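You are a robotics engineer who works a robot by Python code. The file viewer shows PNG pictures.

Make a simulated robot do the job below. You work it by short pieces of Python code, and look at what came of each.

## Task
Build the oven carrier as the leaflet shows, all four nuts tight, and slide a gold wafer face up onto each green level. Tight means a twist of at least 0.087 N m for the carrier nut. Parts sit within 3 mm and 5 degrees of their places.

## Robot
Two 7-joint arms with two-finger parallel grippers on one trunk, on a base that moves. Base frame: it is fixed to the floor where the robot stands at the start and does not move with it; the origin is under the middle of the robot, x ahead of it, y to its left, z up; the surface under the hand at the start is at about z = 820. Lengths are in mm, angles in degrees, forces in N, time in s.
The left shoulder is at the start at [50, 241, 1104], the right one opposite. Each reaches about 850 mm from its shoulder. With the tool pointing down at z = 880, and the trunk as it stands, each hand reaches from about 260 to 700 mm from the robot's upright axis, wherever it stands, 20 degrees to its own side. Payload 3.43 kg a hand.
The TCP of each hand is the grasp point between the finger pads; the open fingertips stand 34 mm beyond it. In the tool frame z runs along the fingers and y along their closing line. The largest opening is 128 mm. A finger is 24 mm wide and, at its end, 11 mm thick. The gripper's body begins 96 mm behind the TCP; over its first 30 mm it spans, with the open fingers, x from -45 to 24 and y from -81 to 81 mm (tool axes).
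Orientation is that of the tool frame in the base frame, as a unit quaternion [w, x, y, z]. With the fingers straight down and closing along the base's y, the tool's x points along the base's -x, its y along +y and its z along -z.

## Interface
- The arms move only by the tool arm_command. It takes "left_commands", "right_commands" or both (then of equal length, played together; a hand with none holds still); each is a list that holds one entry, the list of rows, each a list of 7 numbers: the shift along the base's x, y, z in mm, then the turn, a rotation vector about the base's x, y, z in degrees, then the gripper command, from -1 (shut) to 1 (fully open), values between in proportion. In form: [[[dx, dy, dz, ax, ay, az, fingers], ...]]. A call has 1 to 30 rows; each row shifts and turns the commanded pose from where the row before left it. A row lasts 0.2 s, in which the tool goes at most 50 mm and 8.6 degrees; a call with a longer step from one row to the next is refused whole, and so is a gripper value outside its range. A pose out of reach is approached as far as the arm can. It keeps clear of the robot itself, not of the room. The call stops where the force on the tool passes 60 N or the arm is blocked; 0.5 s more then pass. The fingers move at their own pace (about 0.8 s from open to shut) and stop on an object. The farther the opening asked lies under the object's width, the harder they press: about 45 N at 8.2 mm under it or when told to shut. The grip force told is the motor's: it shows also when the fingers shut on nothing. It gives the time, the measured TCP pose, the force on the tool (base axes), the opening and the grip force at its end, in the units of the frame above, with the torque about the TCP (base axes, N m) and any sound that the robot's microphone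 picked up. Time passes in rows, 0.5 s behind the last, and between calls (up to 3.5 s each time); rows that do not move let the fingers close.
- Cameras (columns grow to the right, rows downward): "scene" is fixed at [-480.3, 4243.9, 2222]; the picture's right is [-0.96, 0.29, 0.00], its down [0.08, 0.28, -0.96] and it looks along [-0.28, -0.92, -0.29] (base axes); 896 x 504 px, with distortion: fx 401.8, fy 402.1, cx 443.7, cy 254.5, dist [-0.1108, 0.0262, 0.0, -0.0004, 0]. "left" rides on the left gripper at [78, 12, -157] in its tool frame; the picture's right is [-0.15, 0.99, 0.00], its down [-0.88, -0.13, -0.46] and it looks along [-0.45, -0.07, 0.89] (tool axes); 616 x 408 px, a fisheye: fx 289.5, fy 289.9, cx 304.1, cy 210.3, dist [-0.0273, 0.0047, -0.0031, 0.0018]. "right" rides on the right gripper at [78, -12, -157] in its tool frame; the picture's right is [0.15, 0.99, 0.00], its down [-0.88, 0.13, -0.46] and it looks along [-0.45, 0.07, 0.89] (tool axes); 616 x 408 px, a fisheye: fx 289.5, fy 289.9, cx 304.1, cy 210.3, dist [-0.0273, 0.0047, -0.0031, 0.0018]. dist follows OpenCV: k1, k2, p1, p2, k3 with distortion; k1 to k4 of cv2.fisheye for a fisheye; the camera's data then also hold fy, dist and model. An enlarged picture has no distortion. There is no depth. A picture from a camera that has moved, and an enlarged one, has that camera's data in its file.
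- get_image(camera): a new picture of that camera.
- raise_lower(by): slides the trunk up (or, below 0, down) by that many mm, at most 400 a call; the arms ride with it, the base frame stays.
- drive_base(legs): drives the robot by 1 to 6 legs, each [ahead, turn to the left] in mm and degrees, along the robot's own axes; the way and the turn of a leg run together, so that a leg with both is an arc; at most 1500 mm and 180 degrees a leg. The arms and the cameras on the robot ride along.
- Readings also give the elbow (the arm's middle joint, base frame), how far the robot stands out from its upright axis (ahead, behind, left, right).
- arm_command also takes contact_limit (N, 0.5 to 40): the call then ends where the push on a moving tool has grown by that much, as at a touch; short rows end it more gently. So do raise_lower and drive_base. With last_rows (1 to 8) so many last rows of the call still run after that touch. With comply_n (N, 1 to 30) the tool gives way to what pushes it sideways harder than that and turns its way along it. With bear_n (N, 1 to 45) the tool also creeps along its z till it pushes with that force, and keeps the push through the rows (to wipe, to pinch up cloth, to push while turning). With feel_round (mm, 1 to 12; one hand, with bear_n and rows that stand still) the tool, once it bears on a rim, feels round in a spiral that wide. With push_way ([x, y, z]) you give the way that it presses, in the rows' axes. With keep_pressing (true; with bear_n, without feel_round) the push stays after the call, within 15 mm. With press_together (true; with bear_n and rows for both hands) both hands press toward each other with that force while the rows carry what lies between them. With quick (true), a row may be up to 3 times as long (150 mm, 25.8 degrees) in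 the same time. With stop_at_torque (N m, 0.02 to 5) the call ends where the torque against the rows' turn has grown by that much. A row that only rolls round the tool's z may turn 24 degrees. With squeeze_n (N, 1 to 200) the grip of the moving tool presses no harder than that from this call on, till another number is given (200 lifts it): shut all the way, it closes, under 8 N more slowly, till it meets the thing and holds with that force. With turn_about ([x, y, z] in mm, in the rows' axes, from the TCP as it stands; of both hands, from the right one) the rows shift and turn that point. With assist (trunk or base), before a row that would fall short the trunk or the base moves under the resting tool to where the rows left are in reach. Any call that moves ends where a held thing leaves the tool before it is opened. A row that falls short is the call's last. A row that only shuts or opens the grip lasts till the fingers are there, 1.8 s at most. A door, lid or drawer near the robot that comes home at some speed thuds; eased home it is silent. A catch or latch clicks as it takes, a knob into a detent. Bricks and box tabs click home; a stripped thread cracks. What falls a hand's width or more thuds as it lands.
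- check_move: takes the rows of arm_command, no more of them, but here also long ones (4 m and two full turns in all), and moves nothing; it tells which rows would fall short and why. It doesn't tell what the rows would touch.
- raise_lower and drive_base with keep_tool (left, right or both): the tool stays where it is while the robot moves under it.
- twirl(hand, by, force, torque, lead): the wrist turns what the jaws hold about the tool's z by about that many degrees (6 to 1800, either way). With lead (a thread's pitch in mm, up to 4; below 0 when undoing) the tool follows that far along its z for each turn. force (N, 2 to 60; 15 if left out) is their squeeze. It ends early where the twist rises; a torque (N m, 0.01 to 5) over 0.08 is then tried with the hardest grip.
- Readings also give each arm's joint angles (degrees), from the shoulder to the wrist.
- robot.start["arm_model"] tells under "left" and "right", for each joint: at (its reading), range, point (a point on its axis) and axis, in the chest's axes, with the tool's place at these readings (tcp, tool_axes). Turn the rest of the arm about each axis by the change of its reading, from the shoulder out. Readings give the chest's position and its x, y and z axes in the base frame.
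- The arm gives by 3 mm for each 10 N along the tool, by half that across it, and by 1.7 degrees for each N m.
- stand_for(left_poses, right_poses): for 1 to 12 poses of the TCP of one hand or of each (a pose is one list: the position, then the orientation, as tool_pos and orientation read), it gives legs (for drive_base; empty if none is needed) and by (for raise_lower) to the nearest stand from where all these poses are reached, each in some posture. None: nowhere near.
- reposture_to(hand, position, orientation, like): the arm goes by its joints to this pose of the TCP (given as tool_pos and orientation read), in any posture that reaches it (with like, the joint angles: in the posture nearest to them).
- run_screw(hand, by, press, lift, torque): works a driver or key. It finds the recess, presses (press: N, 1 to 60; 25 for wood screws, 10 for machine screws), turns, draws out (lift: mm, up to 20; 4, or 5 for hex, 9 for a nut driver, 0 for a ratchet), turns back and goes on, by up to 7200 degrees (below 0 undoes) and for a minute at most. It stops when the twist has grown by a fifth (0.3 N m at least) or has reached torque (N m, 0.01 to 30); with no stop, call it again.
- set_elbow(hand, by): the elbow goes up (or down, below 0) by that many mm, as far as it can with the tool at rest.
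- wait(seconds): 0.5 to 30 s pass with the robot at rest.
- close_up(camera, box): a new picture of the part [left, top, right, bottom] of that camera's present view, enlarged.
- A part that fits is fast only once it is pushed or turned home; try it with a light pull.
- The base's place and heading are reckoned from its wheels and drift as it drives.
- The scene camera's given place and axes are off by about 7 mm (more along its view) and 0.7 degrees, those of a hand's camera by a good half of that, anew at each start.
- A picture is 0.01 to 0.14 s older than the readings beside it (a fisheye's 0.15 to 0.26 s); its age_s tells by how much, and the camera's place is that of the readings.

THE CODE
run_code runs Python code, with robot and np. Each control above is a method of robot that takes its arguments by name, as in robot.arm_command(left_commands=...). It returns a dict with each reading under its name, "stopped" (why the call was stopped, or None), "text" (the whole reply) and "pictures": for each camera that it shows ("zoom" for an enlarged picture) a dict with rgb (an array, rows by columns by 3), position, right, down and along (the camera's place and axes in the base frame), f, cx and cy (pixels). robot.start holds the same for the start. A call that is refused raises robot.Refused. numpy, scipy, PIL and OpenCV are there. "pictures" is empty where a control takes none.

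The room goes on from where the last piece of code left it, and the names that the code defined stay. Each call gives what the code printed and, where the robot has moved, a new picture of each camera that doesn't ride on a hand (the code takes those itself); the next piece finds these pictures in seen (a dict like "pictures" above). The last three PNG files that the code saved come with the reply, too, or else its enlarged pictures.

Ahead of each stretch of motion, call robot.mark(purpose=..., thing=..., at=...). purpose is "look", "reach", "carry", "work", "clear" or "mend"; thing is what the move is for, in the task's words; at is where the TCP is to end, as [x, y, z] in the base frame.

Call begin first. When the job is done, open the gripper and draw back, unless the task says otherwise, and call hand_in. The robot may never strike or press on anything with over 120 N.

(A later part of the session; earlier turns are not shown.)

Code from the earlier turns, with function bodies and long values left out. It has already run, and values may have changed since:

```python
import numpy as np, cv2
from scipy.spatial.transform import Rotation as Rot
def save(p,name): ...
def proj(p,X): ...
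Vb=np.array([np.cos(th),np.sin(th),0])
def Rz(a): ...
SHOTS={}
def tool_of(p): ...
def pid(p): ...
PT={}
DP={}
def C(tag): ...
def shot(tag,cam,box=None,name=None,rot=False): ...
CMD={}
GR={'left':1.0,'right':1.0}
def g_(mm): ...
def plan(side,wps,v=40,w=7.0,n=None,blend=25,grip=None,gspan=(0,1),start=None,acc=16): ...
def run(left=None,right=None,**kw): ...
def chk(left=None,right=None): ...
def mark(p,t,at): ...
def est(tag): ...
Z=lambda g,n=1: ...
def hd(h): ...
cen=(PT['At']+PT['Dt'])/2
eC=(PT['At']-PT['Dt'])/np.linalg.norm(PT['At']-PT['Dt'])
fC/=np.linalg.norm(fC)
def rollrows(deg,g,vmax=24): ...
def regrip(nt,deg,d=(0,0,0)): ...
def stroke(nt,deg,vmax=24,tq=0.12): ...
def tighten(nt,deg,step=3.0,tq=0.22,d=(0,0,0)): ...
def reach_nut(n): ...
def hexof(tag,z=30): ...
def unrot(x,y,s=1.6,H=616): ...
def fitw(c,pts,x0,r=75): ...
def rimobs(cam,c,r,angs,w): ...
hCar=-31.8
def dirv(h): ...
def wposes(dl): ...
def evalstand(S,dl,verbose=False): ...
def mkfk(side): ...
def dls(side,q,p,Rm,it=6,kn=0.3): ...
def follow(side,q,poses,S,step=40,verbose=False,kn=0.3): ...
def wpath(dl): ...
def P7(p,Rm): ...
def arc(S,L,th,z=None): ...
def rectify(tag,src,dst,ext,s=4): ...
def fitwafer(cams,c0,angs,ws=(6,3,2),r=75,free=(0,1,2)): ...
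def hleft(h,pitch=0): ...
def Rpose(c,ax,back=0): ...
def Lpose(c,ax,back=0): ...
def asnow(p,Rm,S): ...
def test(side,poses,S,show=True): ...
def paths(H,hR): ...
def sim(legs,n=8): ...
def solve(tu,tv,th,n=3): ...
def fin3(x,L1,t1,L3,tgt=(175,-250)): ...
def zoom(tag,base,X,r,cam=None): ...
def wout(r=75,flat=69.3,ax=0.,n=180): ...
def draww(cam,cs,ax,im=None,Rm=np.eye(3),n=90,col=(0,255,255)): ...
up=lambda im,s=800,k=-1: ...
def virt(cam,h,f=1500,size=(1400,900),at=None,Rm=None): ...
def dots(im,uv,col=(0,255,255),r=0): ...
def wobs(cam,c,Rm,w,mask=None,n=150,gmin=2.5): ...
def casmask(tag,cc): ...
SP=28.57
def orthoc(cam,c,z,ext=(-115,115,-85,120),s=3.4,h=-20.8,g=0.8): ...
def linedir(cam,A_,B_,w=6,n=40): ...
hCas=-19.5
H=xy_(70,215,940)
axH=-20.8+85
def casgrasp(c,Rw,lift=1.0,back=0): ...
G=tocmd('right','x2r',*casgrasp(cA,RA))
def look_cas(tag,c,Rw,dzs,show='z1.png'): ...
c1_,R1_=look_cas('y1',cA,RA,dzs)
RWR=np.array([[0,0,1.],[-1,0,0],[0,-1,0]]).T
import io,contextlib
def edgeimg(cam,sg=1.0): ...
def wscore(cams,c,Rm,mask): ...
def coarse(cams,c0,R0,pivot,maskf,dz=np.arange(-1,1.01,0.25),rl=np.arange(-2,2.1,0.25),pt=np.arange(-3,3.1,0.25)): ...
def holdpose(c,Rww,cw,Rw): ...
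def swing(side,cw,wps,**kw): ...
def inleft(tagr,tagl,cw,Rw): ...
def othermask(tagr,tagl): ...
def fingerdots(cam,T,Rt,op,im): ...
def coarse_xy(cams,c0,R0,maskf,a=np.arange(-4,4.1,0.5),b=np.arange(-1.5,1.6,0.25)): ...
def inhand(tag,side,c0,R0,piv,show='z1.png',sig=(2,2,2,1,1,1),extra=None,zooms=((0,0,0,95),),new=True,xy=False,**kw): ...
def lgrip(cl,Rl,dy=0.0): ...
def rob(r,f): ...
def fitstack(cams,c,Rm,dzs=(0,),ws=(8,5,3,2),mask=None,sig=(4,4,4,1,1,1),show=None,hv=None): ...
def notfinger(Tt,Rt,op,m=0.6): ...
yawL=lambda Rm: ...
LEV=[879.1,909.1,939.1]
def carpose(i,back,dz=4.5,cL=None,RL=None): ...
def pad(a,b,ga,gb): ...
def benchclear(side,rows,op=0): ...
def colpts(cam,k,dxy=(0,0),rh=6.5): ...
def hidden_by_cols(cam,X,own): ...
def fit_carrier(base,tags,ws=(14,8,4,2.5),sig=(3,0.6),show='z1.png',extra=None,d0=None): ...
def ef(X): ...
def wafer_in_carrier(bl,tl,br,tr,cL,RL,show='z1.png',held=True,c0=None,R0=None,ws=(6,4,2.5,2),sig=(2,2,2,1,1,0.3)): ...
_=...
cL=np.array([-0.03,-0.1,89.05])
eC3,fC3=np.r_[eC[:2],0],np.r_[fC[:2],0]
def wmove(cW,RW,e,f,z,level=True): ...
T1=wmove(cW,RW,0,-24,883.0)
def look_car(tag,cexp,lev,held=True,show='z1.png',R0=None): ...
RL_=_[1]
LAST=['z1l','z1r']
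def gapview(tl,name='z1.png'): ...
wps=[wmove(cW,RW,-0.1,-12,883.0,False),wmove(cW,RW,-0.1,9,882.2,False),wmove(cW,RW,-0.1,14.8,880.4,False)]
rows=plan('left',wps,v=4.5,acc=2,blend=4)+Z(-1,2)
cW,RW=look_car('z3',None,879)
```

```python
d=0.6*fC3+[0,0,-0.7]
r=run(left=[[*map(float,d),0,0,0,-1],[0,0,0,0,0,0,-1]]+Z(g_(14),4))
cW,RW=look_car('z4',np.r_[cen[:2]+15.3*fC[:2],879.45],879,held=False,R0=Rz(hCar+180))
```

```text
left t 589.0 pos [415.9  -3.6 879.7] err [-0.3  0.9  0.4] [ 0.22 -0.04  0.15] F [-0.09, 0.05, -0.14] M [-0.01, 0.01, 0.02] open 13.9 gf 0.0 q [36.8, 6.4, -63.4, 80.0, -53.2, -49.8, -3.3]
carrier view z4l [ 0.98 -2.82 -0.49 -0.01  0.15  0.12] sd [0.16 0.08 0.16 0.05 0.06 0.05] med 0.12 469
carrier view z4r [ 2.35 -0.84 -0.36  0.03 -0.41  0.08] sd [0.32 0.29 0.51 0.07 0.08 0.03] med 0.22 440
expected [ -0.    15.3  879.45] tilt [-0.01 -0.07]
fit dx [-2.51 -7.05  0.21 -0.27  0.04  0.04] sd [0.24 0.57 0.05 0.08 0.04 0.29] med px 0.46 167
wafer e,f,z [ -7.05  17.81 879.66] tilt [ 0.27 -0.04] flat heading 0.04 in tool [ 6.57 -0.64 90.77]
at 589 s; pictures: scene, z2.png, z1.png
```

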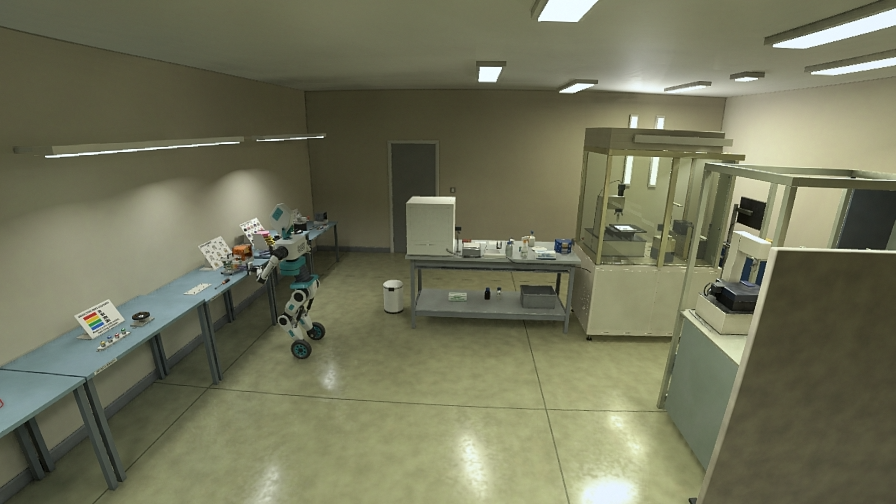

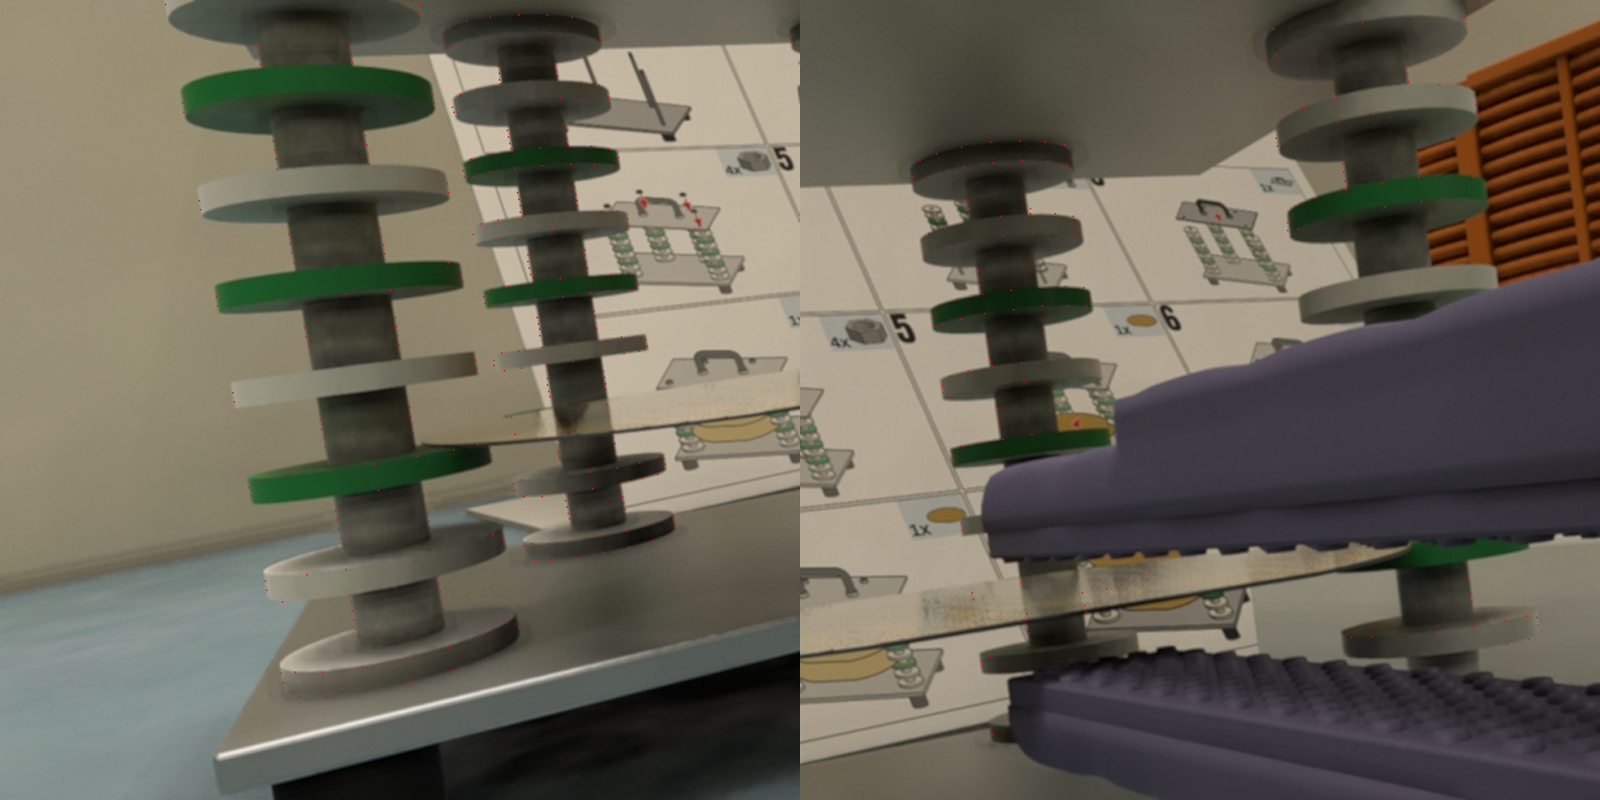

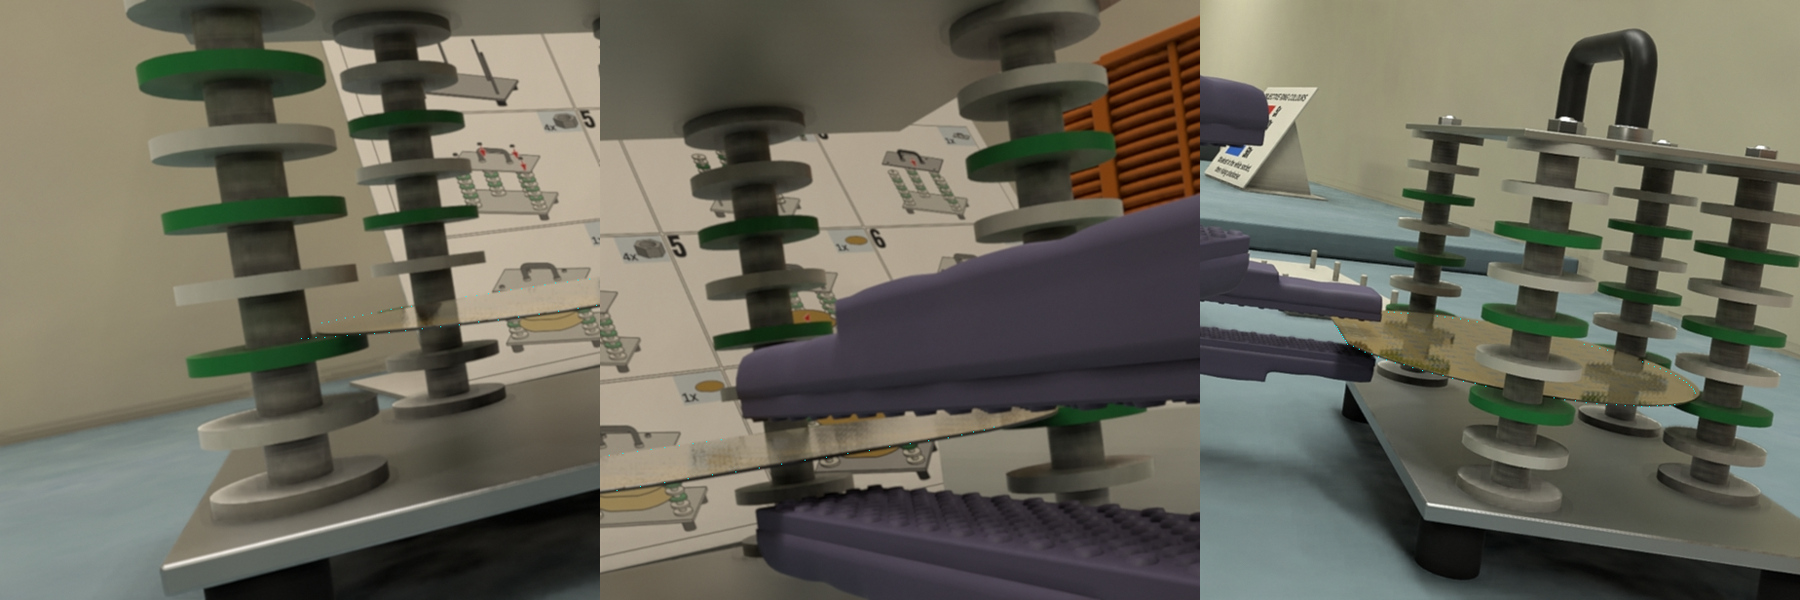

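```python
def rest_check(tl,tr,i,f0=15.5,show='z1.png'):
    c0=np.r_[cen[:2]+f0*fC[:2],LEV[i]+0.35]; zoom(tr+'w%d'%i,tr,c0,48); zoom(tl+'g%d'%i,tl,c0-70*eC3,24)
    return wafer_in_carrier(tl,[tl+'g%d'%i],tr,[tr+'w%d'%i],cL,RL_,show=show,c0=c0,R0=Rz(hCar+180),ws=(4,3,2),sig=(1.0,0.3,0.4,0.2,0.2,2.0))
cW,RW=rest_check('z4l','z4r',0)
```

```text
expected [ -0.    15.5  879.45] tilt [-0.01 -0.07]
fit dx [-0.75 -0.43  0.76  0.5  -0.08 -0.64] sd [0.42 0.18 0.06 0.04 0.05 1.91] med px 0.68 85
wafer e,f,z [ -0.43  16.25 880.21] tilt [-0.5   0.08] flat heading -0.64 in tool [ 0.   -0.06 89.02]
at 589 s; pictures: z1.png
```

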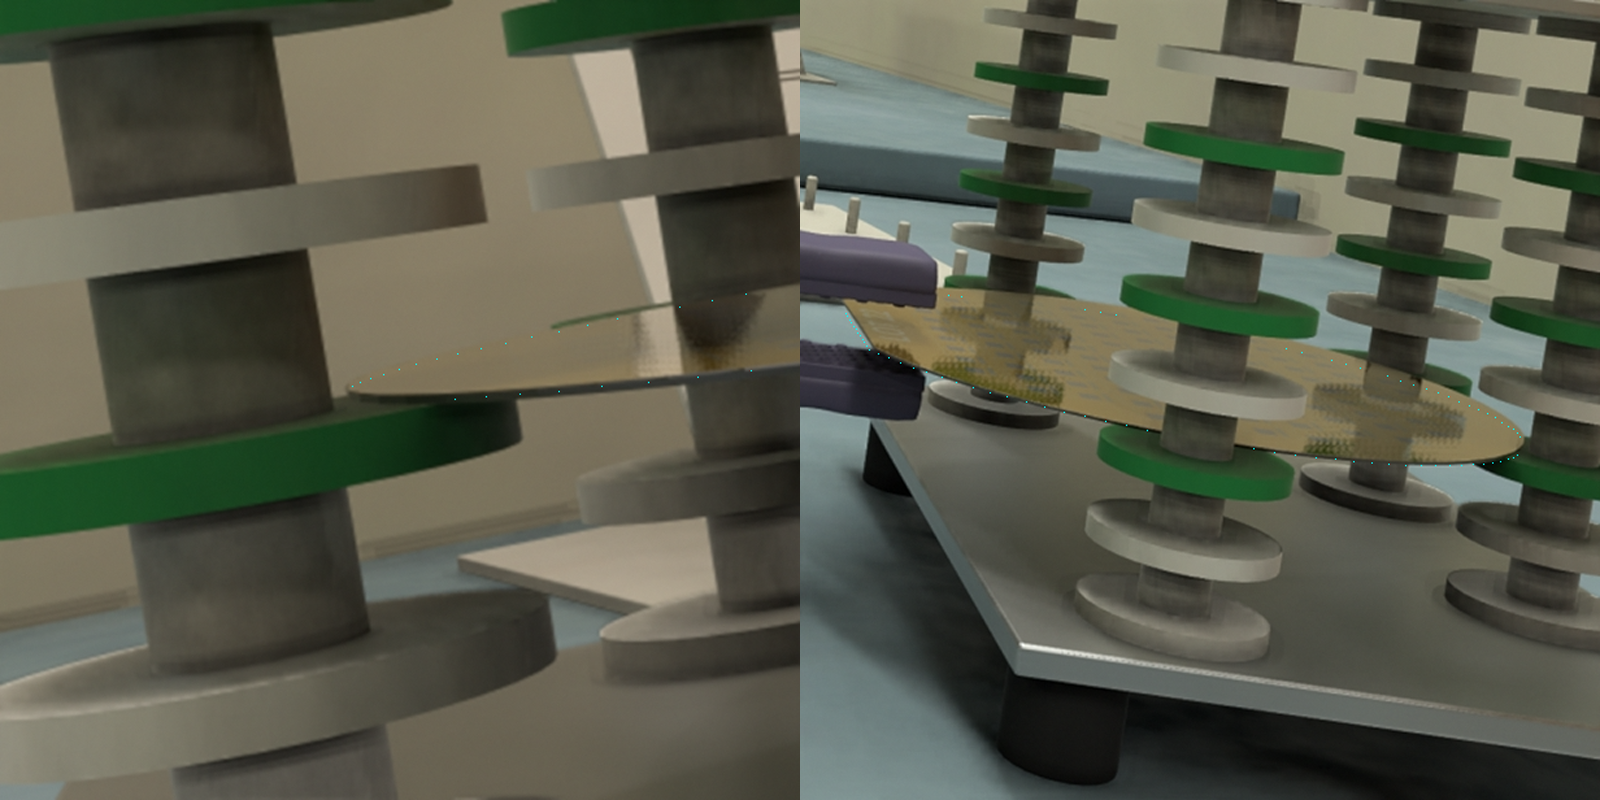

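```python
def same_pose(tag,ref):
    p=SHOTS[tag]; Tr,Rr=est(ref); T,Rt=tool_of(p); DP[pid(p)]=np.r_[Tr-T,np.degrees(Rot.from_matrix(Rr@Rt.T).as_rotvec())]
for t in ('z1r','z2r','z3r','z4r'): c=C(t); print(t,c['position'].round(2),c['along'].round(4))
same_pose('z4r','z1r'); fit_carrier('z4r',['z4ra','z4rw0'],ws=(3,2.5),show=None)
cW,RW=rest_check('z4l','z4r',0)
```

```text
z1r [ 133.2  -364.16  962.17] [ 0.48   0.875 -0.062]
z2r [ 133.2  -364.21  962.17] [ 0.48   0.875 -0.062]
z3r [ 133.2  -364.49  962.97] [ 0.479  0.875 -0.066]
z4r [ 133.2  -364.16  962.16] [ 0.48   0.875 -0.062]
carrier view z4r [ 2.13 -1.06  0.08  0.   -0.32  0.09] sd [0.22 0.2  0.33 0.05 0.05 0.02] med 0.26 877
   z4ra A [('flL', -0.06), ('flR', 0.23), ('hubL', -0.05), ('hubR', 0.17)]
   z4ra B [('flL', -0.36), ('flR', 0.08), ('hubL', -0.31), ('hubR', -0.07)]
   z4ra C [('hubL', 0.03), ('hubR', 0.31)]
   z4ra D [('flL', -0.29), ('flR', 0.16), ('hubL', -0.17), ('hubR', 0.16)]
   z4rw0 A [('flL', -0.11), ('flR', 0.19), ('hubL', -0.06), ('hubR', 0.16)]
   z4rw0 B [('flL', -0.37), ('hubL', -0.3), ('hubR', -0.0)]
   z4rw0 C [('hubL', 0.07), ('hubR', 0.29)]
   z4rw0 D [('flL', -0.38), ('flR', 0.19), ('hubL', -0.22), ('hubR', 0.04)]
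expected [ -0.    15.5  879.45] tilt [-0.01 -0.07]
fit dx [ 0.   -0.35  0.88  0.52  0.02 -0.44] sd [0.23 0.21 0.05 0.04 0.05 1.88] med px 0.42 98
wafer e,f,z [ -0.35  15.5  880.33] tilt [-0.52 -0.02] flat heading -0.44 in tool [-0.05  0.07 88.27]
at 589 s; pictures: z1.png
```

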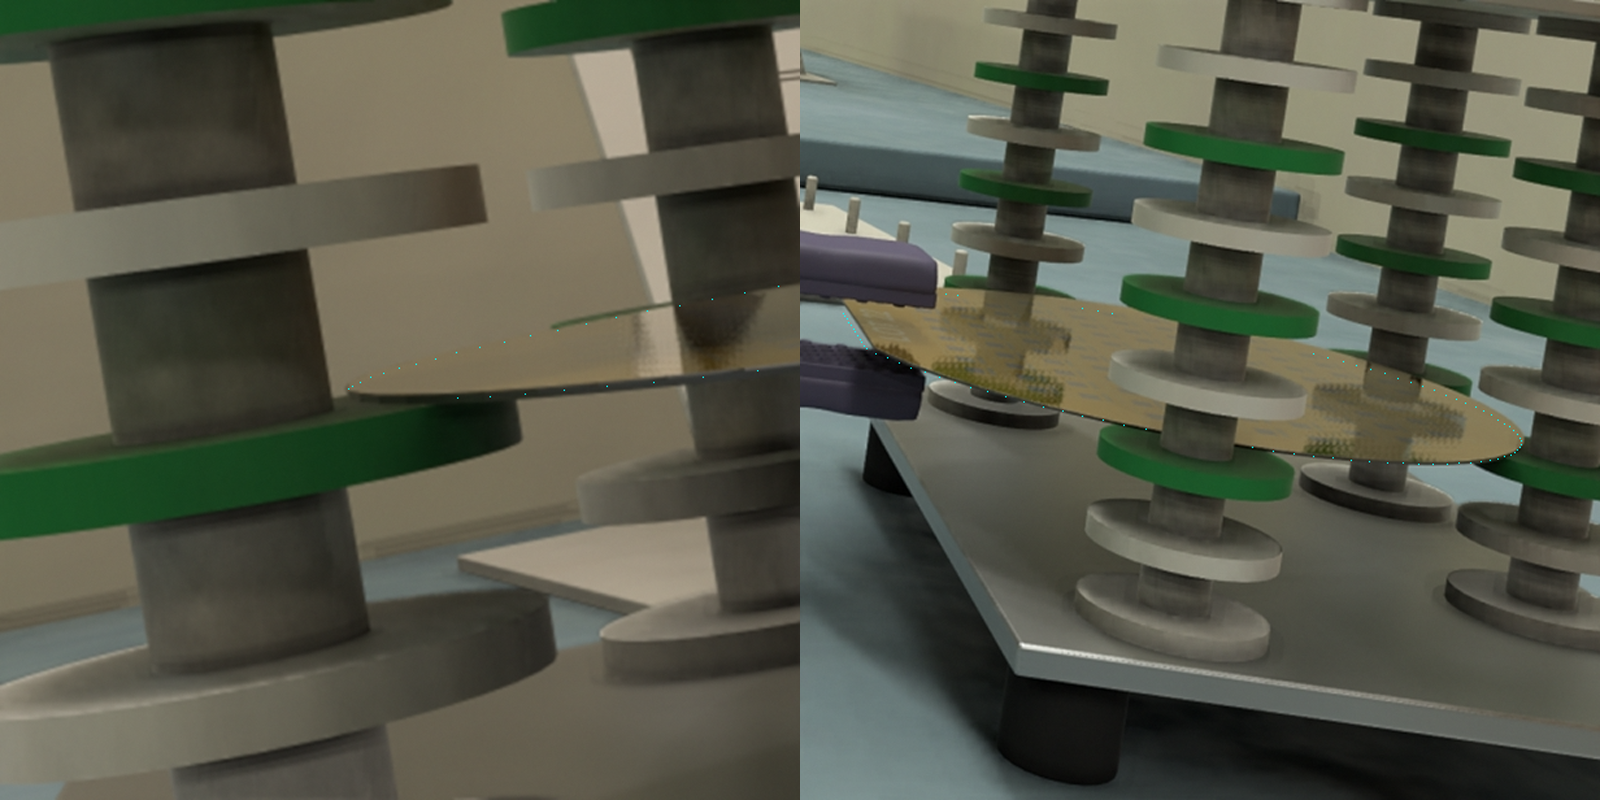

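```python
DK=2.; LL=88.3; RWL=hleft(DK).T@Rz(180); LW=Lpose(H,axH-180,45)
def next_pick(k):
    Gk=(G[0]+[0,0,2.2+SP*k],G[1]); Gk0=(Gk[0]-42*dirv(hCas),G[1])
    p0,R0=CMD['left']; ll=plan('left',[(p0-50*fC3,None),LW],v=28,w=6,acc=8,blend=25)+Z(GR['left'],1)
    rr=plan('right',[Gk0,Gk],v=22,w=5,acc=6,blend=22)+Z(GR['right'],2); ll,rr=pad(ll,rr,GR['left'],GR['right'])
    c=np.cumsum(np.array(ll)[:,:3],0); print(len(ll),'bench',benchclear('left',ll,14),'left start',np.round(np.c_[c@fC3,c@eC3,c[:,2]][:5],1).tolist())
    c=np.cumsum(np.array(rr)[:,:3],0)+CMD['right'][0]-Gk[0]; print('right end',np.round(np.c_[c@dirv(hCas),c@dirv(hCas+90),c[:,2]],1)[c@dirv(hCas)>-45].tolist()[:6])
    r=chk(left=ll,right=rr)
    if 'every row is in reach' not in r['text']: return
    mark('reach','gold wafer',Gk[0]); r=run(left=ll,right=rr)
    return r
r=next_pick(1)
def cas_state(tag,k,show='z1.png',held=False):
    c=c1_+[0,0,SP*k]; dz_=[SP*j for j in range(1 if held else 0,3-k)]
    shot(tag,'right'); Te,Re=est(tag); zoom(tag+'z',tag,c+[0,0,np.mean(dz_)]-25*Vb,85); zoom(tag+'b',tag,c-40*Vb,50); cams=[C(tag+'z'),C(tag+'b')]; m=casmask(tag,c)
    with contextlib.redirect_stdout(io.StringIO()): cc,Rm=coarse(cams,c+[0,0,dz_[0]],R1_,np.zeros(3),m,dz=np.arange(-3,3.1,0.25),rl=[-0.4,0,0.4],pt=[-0.4,0,0.4])
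    cc,Rm=fitstack(cams,cc-[0,0,dz_[0]],Rm,dz_,ws=(5,3,2),mask=m,show=show,sig=(2,2,2,1,1,1))
    ct=(cc-Te)@Re; print('wafer (or its slot) in tool',ct.round(2),'normal in tool (deg)',np.degrees(Rm[:,2]@Re)[[0,2]].round(2)); return ct,Re.T@Rm
ct,Rt_=cas_state('v1',1)
```

```text
20 bench 13.9 left start [[-4.8, 0.0, -0.0], [-17.6, -0.0, 0.0], [-37.5, -0.1, 0.2], [-54.9, -1.1, 2.6], [-64.4, -3.0, 6.9]]
right end [[-43.8, 1.9, 0.1], [-26.7, 0.1, 0.0], [-12.3, 0.0, 0.0], [-3.4, -0.0, 0.0], [0.0, 0.0, 0.0], [0.0, 0.0, 0.0]]
every row is in reach
left t 593.1 pos [280.7 112.1 938.8] err [ 1.1  1.  -1.2] [-0.06  0.1  -0.28] F [0.1, 0.3, 1.0] M [0.0, -0.02, 0.01] open 13.9 gf 0.0 q [42.4, 38.6, -51.6, 86.5, -36.1, 57.9, 1.4]
right t 593.1 pos [ 363.1 -322.8  948.1] err [-0.1 -0.   0.7] [ 0.11 -0.15  0.21] F [0.2, -1.0, 0.0] M [0.01, -0.05, -0.01] open 16.2 gf 0.0 q [38.0, 49.3, -45.3, 87.5, -33.0, -23.7, 2.5]
fit dx [-0.35 -1.08 -0.29 -0.03 -0.29 -0.02] sd [0.37 0.33 0.03 0.04 0.02 0.98] med px 0.18 242
wafer (or its slot) in tool [ 0.35  2.26 90.04] normal in tool (deg) [-0.23 -0.01]
at 593 s; pictures: scene, z1.png
```

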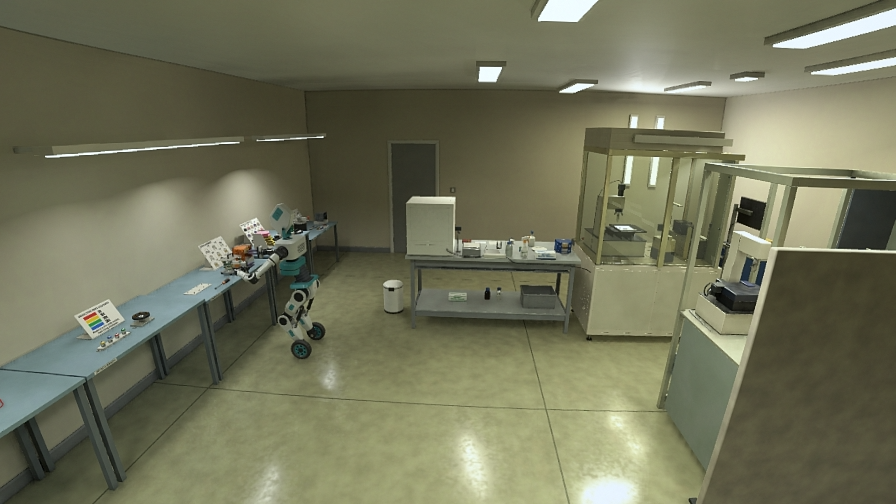

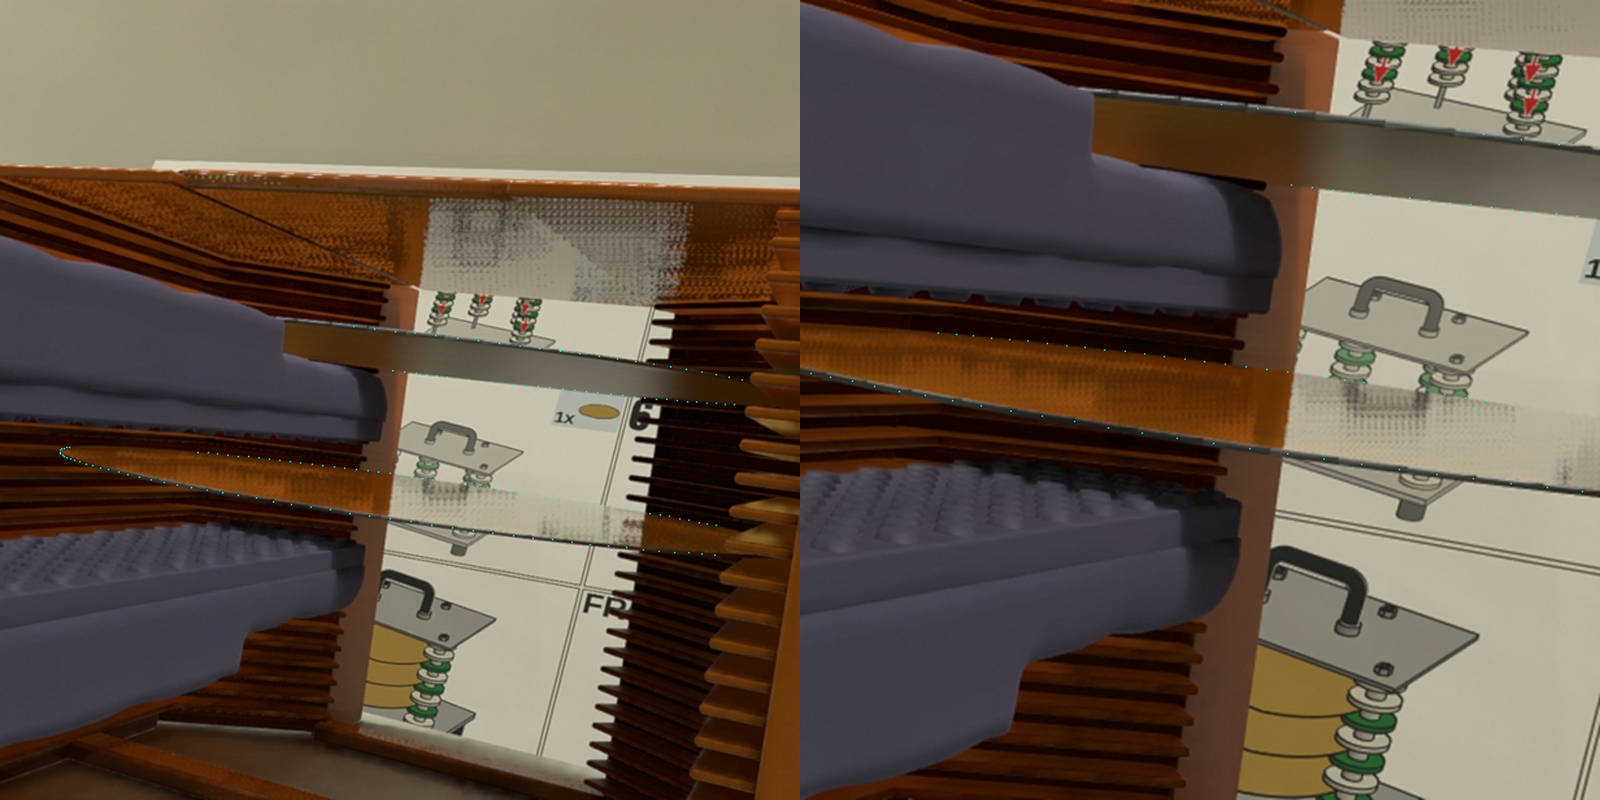

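```python
g=GR['right']
r=run(right=[[0,0,-1.1,0,0,0,g],[0,0,0,0,0,0,-1]]+Z(-1,3))
ct2,_=cas_state('v2',1,held=True,show=None)
cw,Rw=inhand('v2','right',[ct[0],0,ct[2]],RWR,[-66,0,0],zooms=((20,0,0,85),(0,0,-40,50)),extra=lambda cam,X,Pl:(X[:,0]<62)|(X[:,2]<28),sig=(0.5,0.5,2,1,1,0.3),rl=np.arange(-1.5,1.6,0.3),pt=np.arange(-2.1,2.2,0.3))
```

```text
right t 594.6 pos [ 363.9 -322.6  945.9] err [ 0.7  0.2 -0.4] [ 0.31 -0.01  0.16] F [-0.04, -0.09, -0.05] M [0.07, 0.09, -0.03] open 0.0 gf 42.5 q [38.0, 49.3, -45.4, 87.4, -32.8, -23.7, 2.5]
fit dx [ 0.4  -1.92 -0.3   0.28  0.33 -0.09] sd [1.8  1.31 0.12 0.11 0.05 0.99] med px 0.32 120
wafer (or its slot) in tool [ 1.91  0.5  90.53] normal in tool (deg) [-0.02  0.07]
coarse [(619.87, -0.6, -0.9, 0.25), (619.46, -0.6, -0.6, 1.0), (616.1, -0.3, -0.6, 1.0)]
fit dx [-0.01  0.09  0.09  0.1  -0.01  0.01] sd [0.5  0.48 0.06 0.13 0.04 0.3 ] med px 0.25 83
wafer in tool [ 0.26 -1.37 90.02] roll,pitch (deg) [-0.5  -0.91]
at 595 s; pictures: scene, z1.png
```

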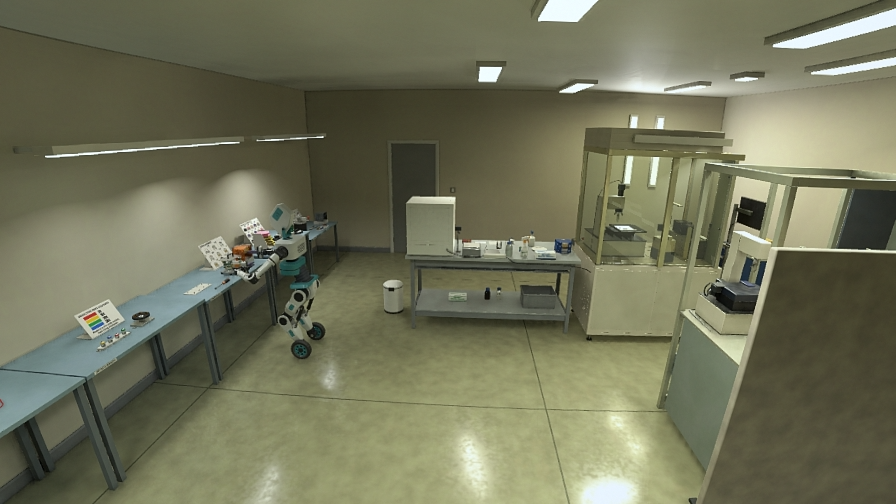

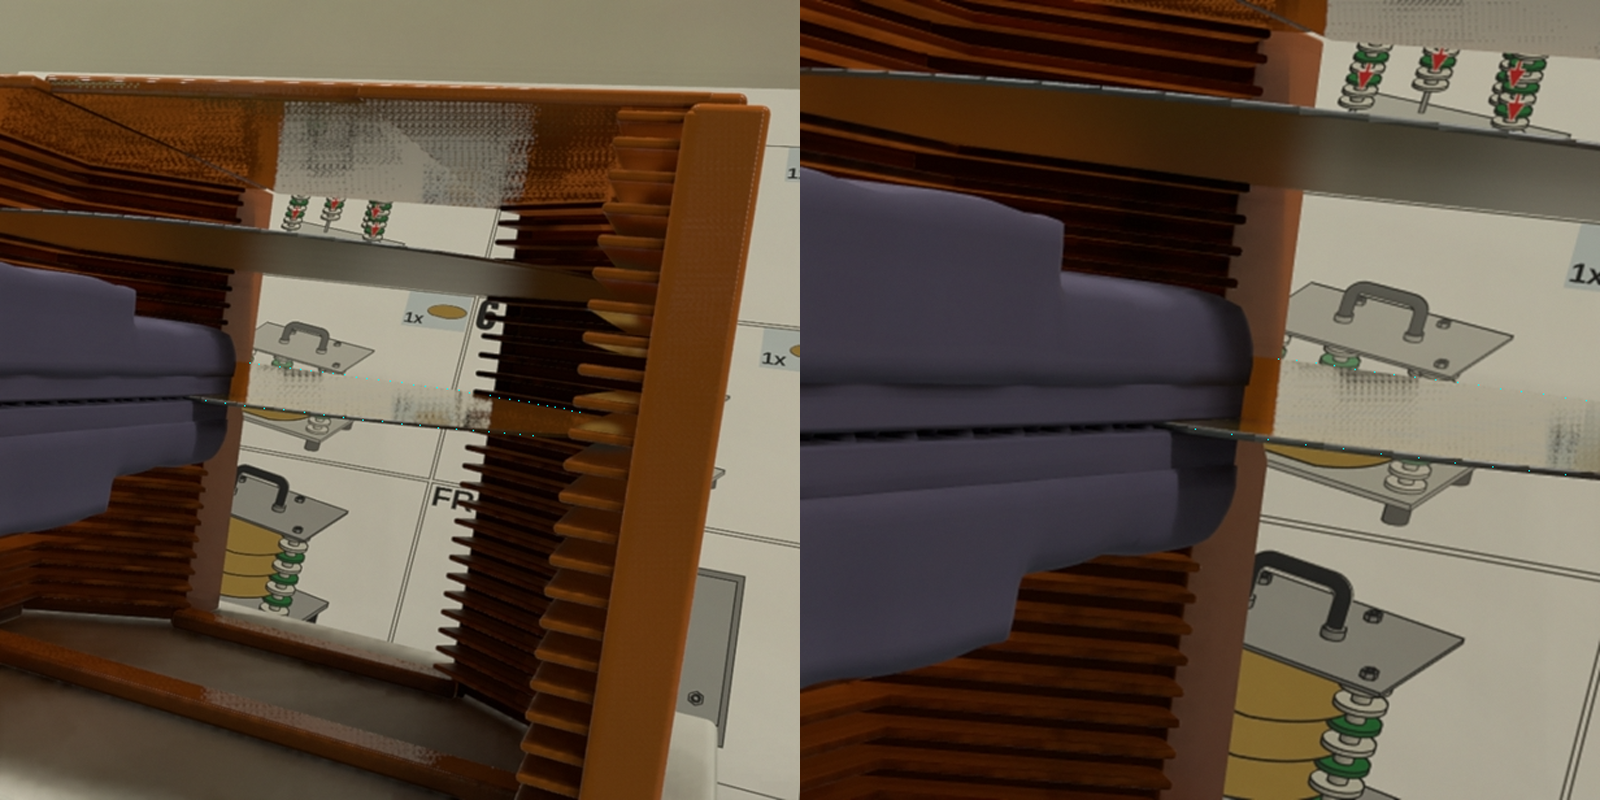

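```python
def draw_and_present(tag,cw0):
    global cw,Rw
    p0,R0=CMD['right']; mark('carry','gold wafer',Rpose(H,axH)[0])
    r=run(right=plan('right',[(p0-100*dirv(hCas)+[0,0,-0.5],None)],v=9,acc=2.5)+Z(-1,2),contact_limit=3)
    if r['stopped']: return False
    cw,Rw=inhand(tag+'a','right',[cw0[0],0,cw0[2]],RWR,[-66,0,0],zooms=((20,0,0,85),(0,0,-40,50)),sig=(0.7,1,2,1,1,0.3),rl=np.arange(-2.1,2.2,0.3),pt=np.arange(-3,3.1,0.3),show=None)
    if abs(cw[0])>2 or abs(cw[1])>4: print('odd fit'); return False
    p0,R0=CMD['right']; cnow=p0+R0@cw; RH=holdpose(H,Rz(axH),cw,Rw)
    rows=swing('right',cw,[(cnow-62*dirv(hCas),R0),(H,RH[1])],v=30,w=6,acc=7,blend=30)+Z(-1,2)
    if 'every row is in reach' not in chk(right=rows)['text']: return False
    r=run(right=rows)
    cw,Rw=inhand(tag+'b','right',cw,Rw,[-66,0,0],zooms=((20,0,0,85),(0,0,-40,50)),sig=(0.7,1,2,1,1,0.3),rl=np.arange(-1.5,1.6,0.3),pt=np.arange(-1.5,1.6,0.3),show='z2.png'); return True
def left_sees(tag,tr,zooms=((30,0,0,60),(-45,0,-10,45)),rng=4):
    shot(tag,'left'); c0,R0=inleft(tr,tag,cw,Rw); print('by the readings',c0.round(2),'yaw',round(yawL(R0),2))
    c,Rm=inhand(tag,'left',c0,R0,[0,0,0],zooms=zooms,extra=othermask(tr,tag),dz=np.arange(-rng,rng+.1,0.3),rl=np.arange(-0.9,1,0.3),pt=np.arange(-0.9,1,0.3),xy=True,sig=(2,2,2,1,1,0.3)); print('yaw',round(yawL(Rm),2)); return c,Rm
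if draw_and_present('v3',ct): cl,Rl=left_sees('v3l','v3b')
```

```text
right t 599.5 pos [ 269.2 -288.4  947. ] err [0.3 1.  1.2] [0.19 0.01 0.05] F [-0.03, -0.07, -0.15] M [-0.01, 0.01, -0.01] open 0.0 gf 41.6 q [21.3, 64.0, -40.4, 110.2, -37.9, -34.3, 11.5]
coarse [(908.69, -1.2, -1.5, 0.25), (892.42, -0.9, -1.2, 1.0), (886.64, -1.2, -1.2, 1.0)]
fit dx [0.01 0.72 0.03 0.13 0.01 0.01] sd [0.7  0.18 0.07 0.08 0.04 0.3 ] med px 0.24 112
wafer in tool [-0.39 -1.99 90.03] roll,pitch (deg) [-1.07 -1.49]
every row is in reach
right t 604.8 pos [187.7 -91.2 942. ] err [0.7 0.9 1.7] [ 0.1   0.06 -0.03] F [0.01, -0.07, -0.11] M [-0.04, 0.01, 0.01] open 0.0 gf 41.3 q [87.8, 64.3, -120.2, 87.9, -165.0, -65.4, 145.9]
coarse [(1016.09, -0.3, 0.0, 0.25), (1002.99, 0.0, 0.0, 0.25), (999.81, 0.0, 0.3, 0.75)]
fit dx [ 0.01 -0.01 -0.01  0.33  0.11  0.01] sd [0.7  0.18 0.07 0.08 0.04 0.3 ] med px 0.25 113
wafer in tool [-0.38 -2.23 90.03] roll,pitch (deg) [-1.04 -1.38]
by the readings [ -0.15   1.38 132.72] yaw -1.85
coarse [(817.35, -0.0, -0.3, 0.5), (763.59, -0.3, -0.3, 0.2), (725.81, -0.0, -0.3, 0.2)]
coarse xy [(887.97, -2.5, -1.25), (882.33, -1.5, -1.0), (882.17, -3.0, -1.25)]
fit dx [ 0.14 -0.16 -0.18 -0.2   0.11 -0.03] sd [1.92 0.18 0.08 0.04 0.04 0.3 ] med px 0.21 110
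wafer in tool [ -0.82   1.68 129.86] roll,pitch (deg) [-0.17  0.16]
yaw -1.87
at 605 s; pictures: scene, z2.png, z1.png
```

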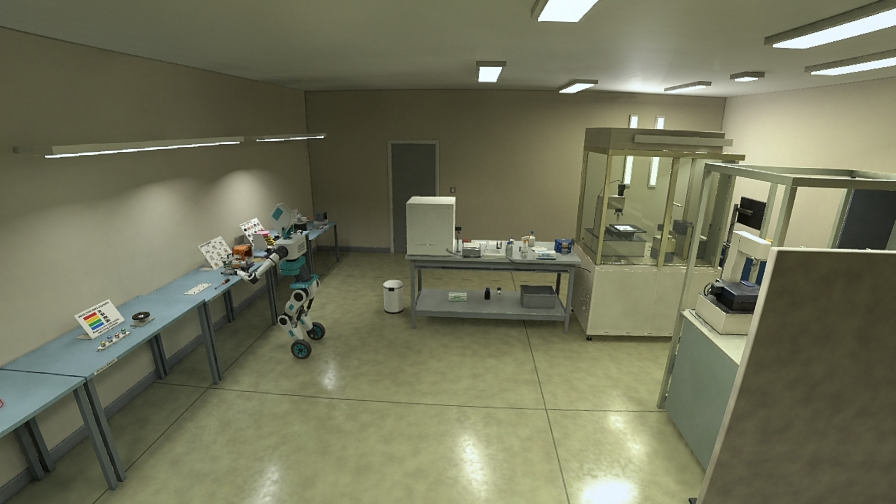

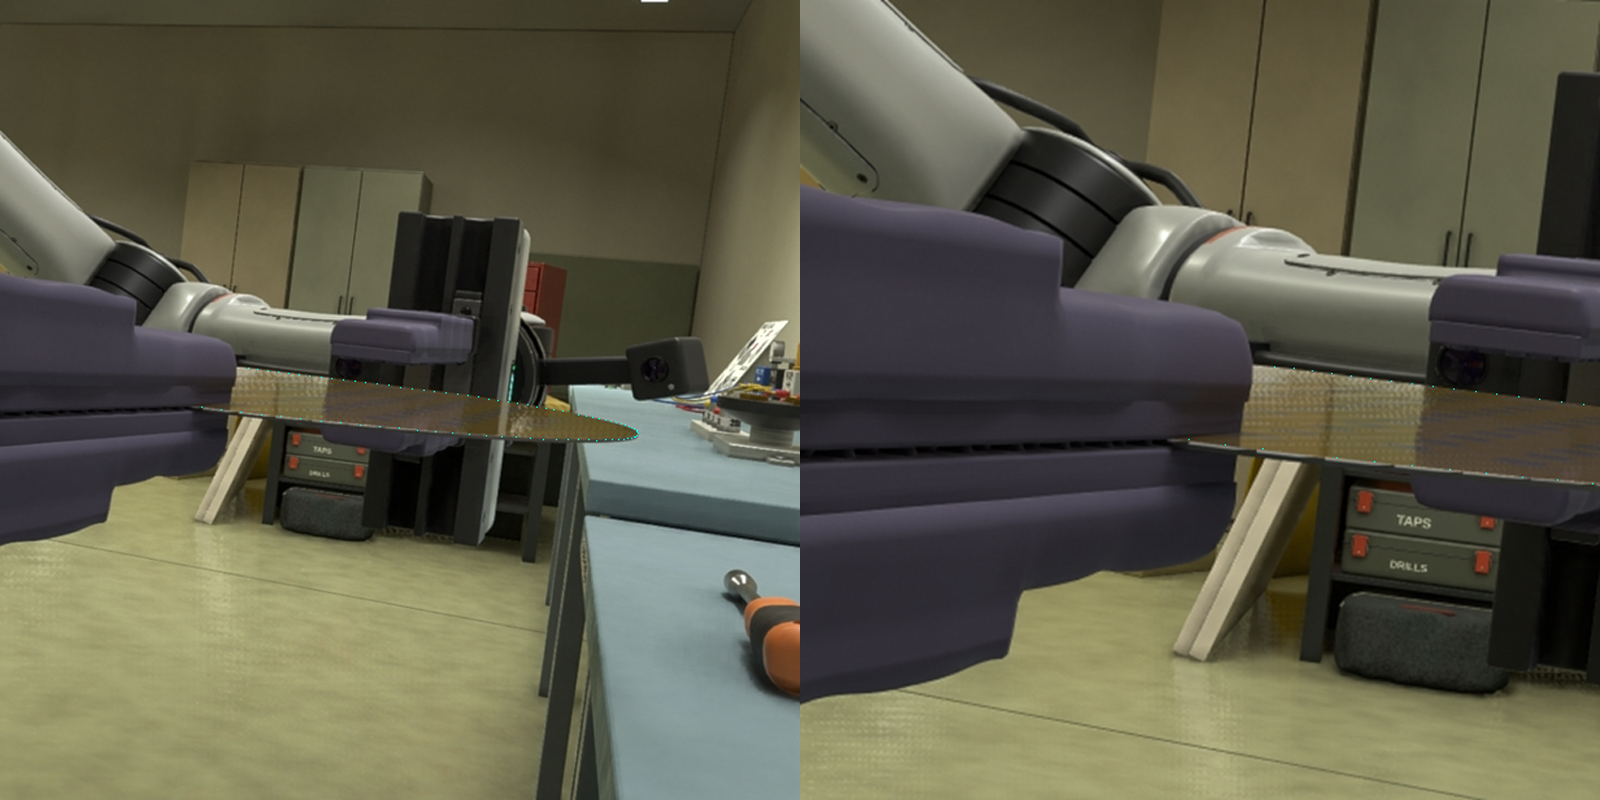

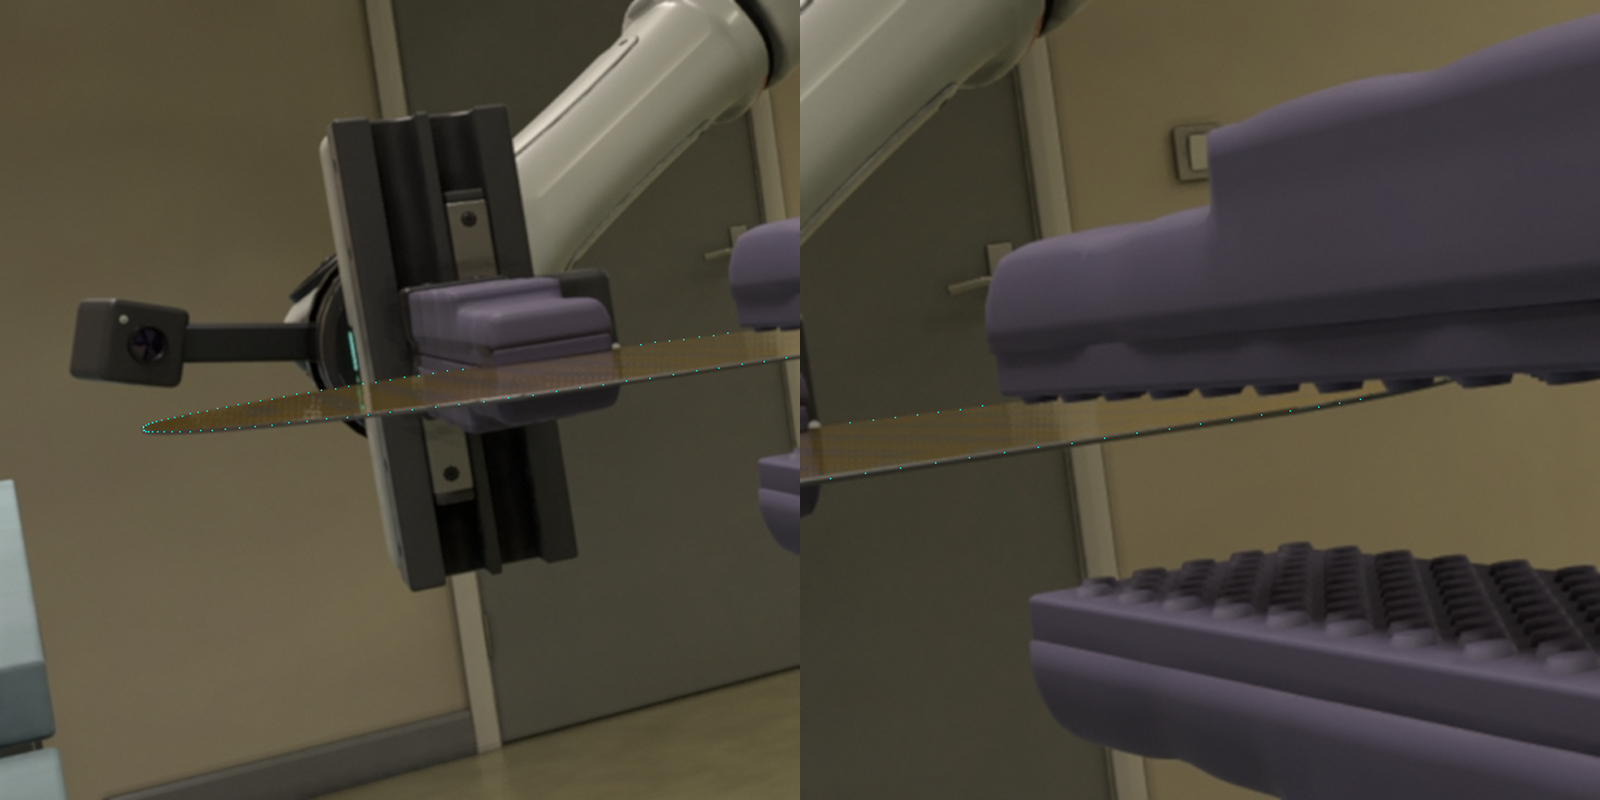

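```python
def left_in(tag,cl,Rl,zuse):
    cl=np.array([cl[0],cl[1],zuse]); LG_=lgrip(cl,Rl,dy=0.3); print((LG_[0]-CMD['left'][0]).round(2),np.degrees(Rot.from_matrix(LG_[1]@CMD['left'][1].T).as_rotvec()).round(2))
    assert np.degrees(Rot.from_matrix(LG_[1]@CMD['left'][1].T).magnitude())<2
    mark('reach','gold wafer',LG_[0]); r=run(left=plan('left',[LG_],v=12,acc=4,grip=g_(18),gspan=(0,0.3))+Z(g_(18),2))
    shot(tag+'r','right'); return left_sees(tag+'l',tag+'r',zooms=((30,0,0,70),(-45,0,-10,50)),rng=2.4)
cl2,Rl2=left_in('v4',cl,Rl,131.5)
```

```text
[-18.37 -39.11   1.62] [ 0.07 -0.22  0.13]
left t 606.6 pos [261.2  71.5 941.5] err [-0.1 -0.4 -0.1] [-0.15  0.24 -0.33] F [-0.37, 0.06, -0.12] M [0.01, -0.03, 0.02] open 18.1 gf 0.0 q [43.5, 34.3, -54.2, 87.7, -39.0, 52.5, 3.2]
by the readings [ 2.36 -0.14 88.85] yaw -1.87
coarse [(878.08, -0.0, -0.3, -0.3), (863.94, -0.3, -0.3, -0.3), (852.93, -0.3, -0.3, -0.6)]
coarse xy [(1049.41, 1.0, -0.75), (1047.51, 0.5, -0.75), (1046.79, 1.0, -1.0)]
fit dx [ 0.19 -0.01 -0.02 -0.04  0.06 -0.01] sd [0.3  0.14 0.03 0.03 0.03 0.3 ] med px 0.24 158
wafer in tool [ 0.92 -0.66 89.34] roll,pitch (deg) [-0.17  0.11]
yaw -1.92
at 607 s; pictures: scene, z1.png
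```

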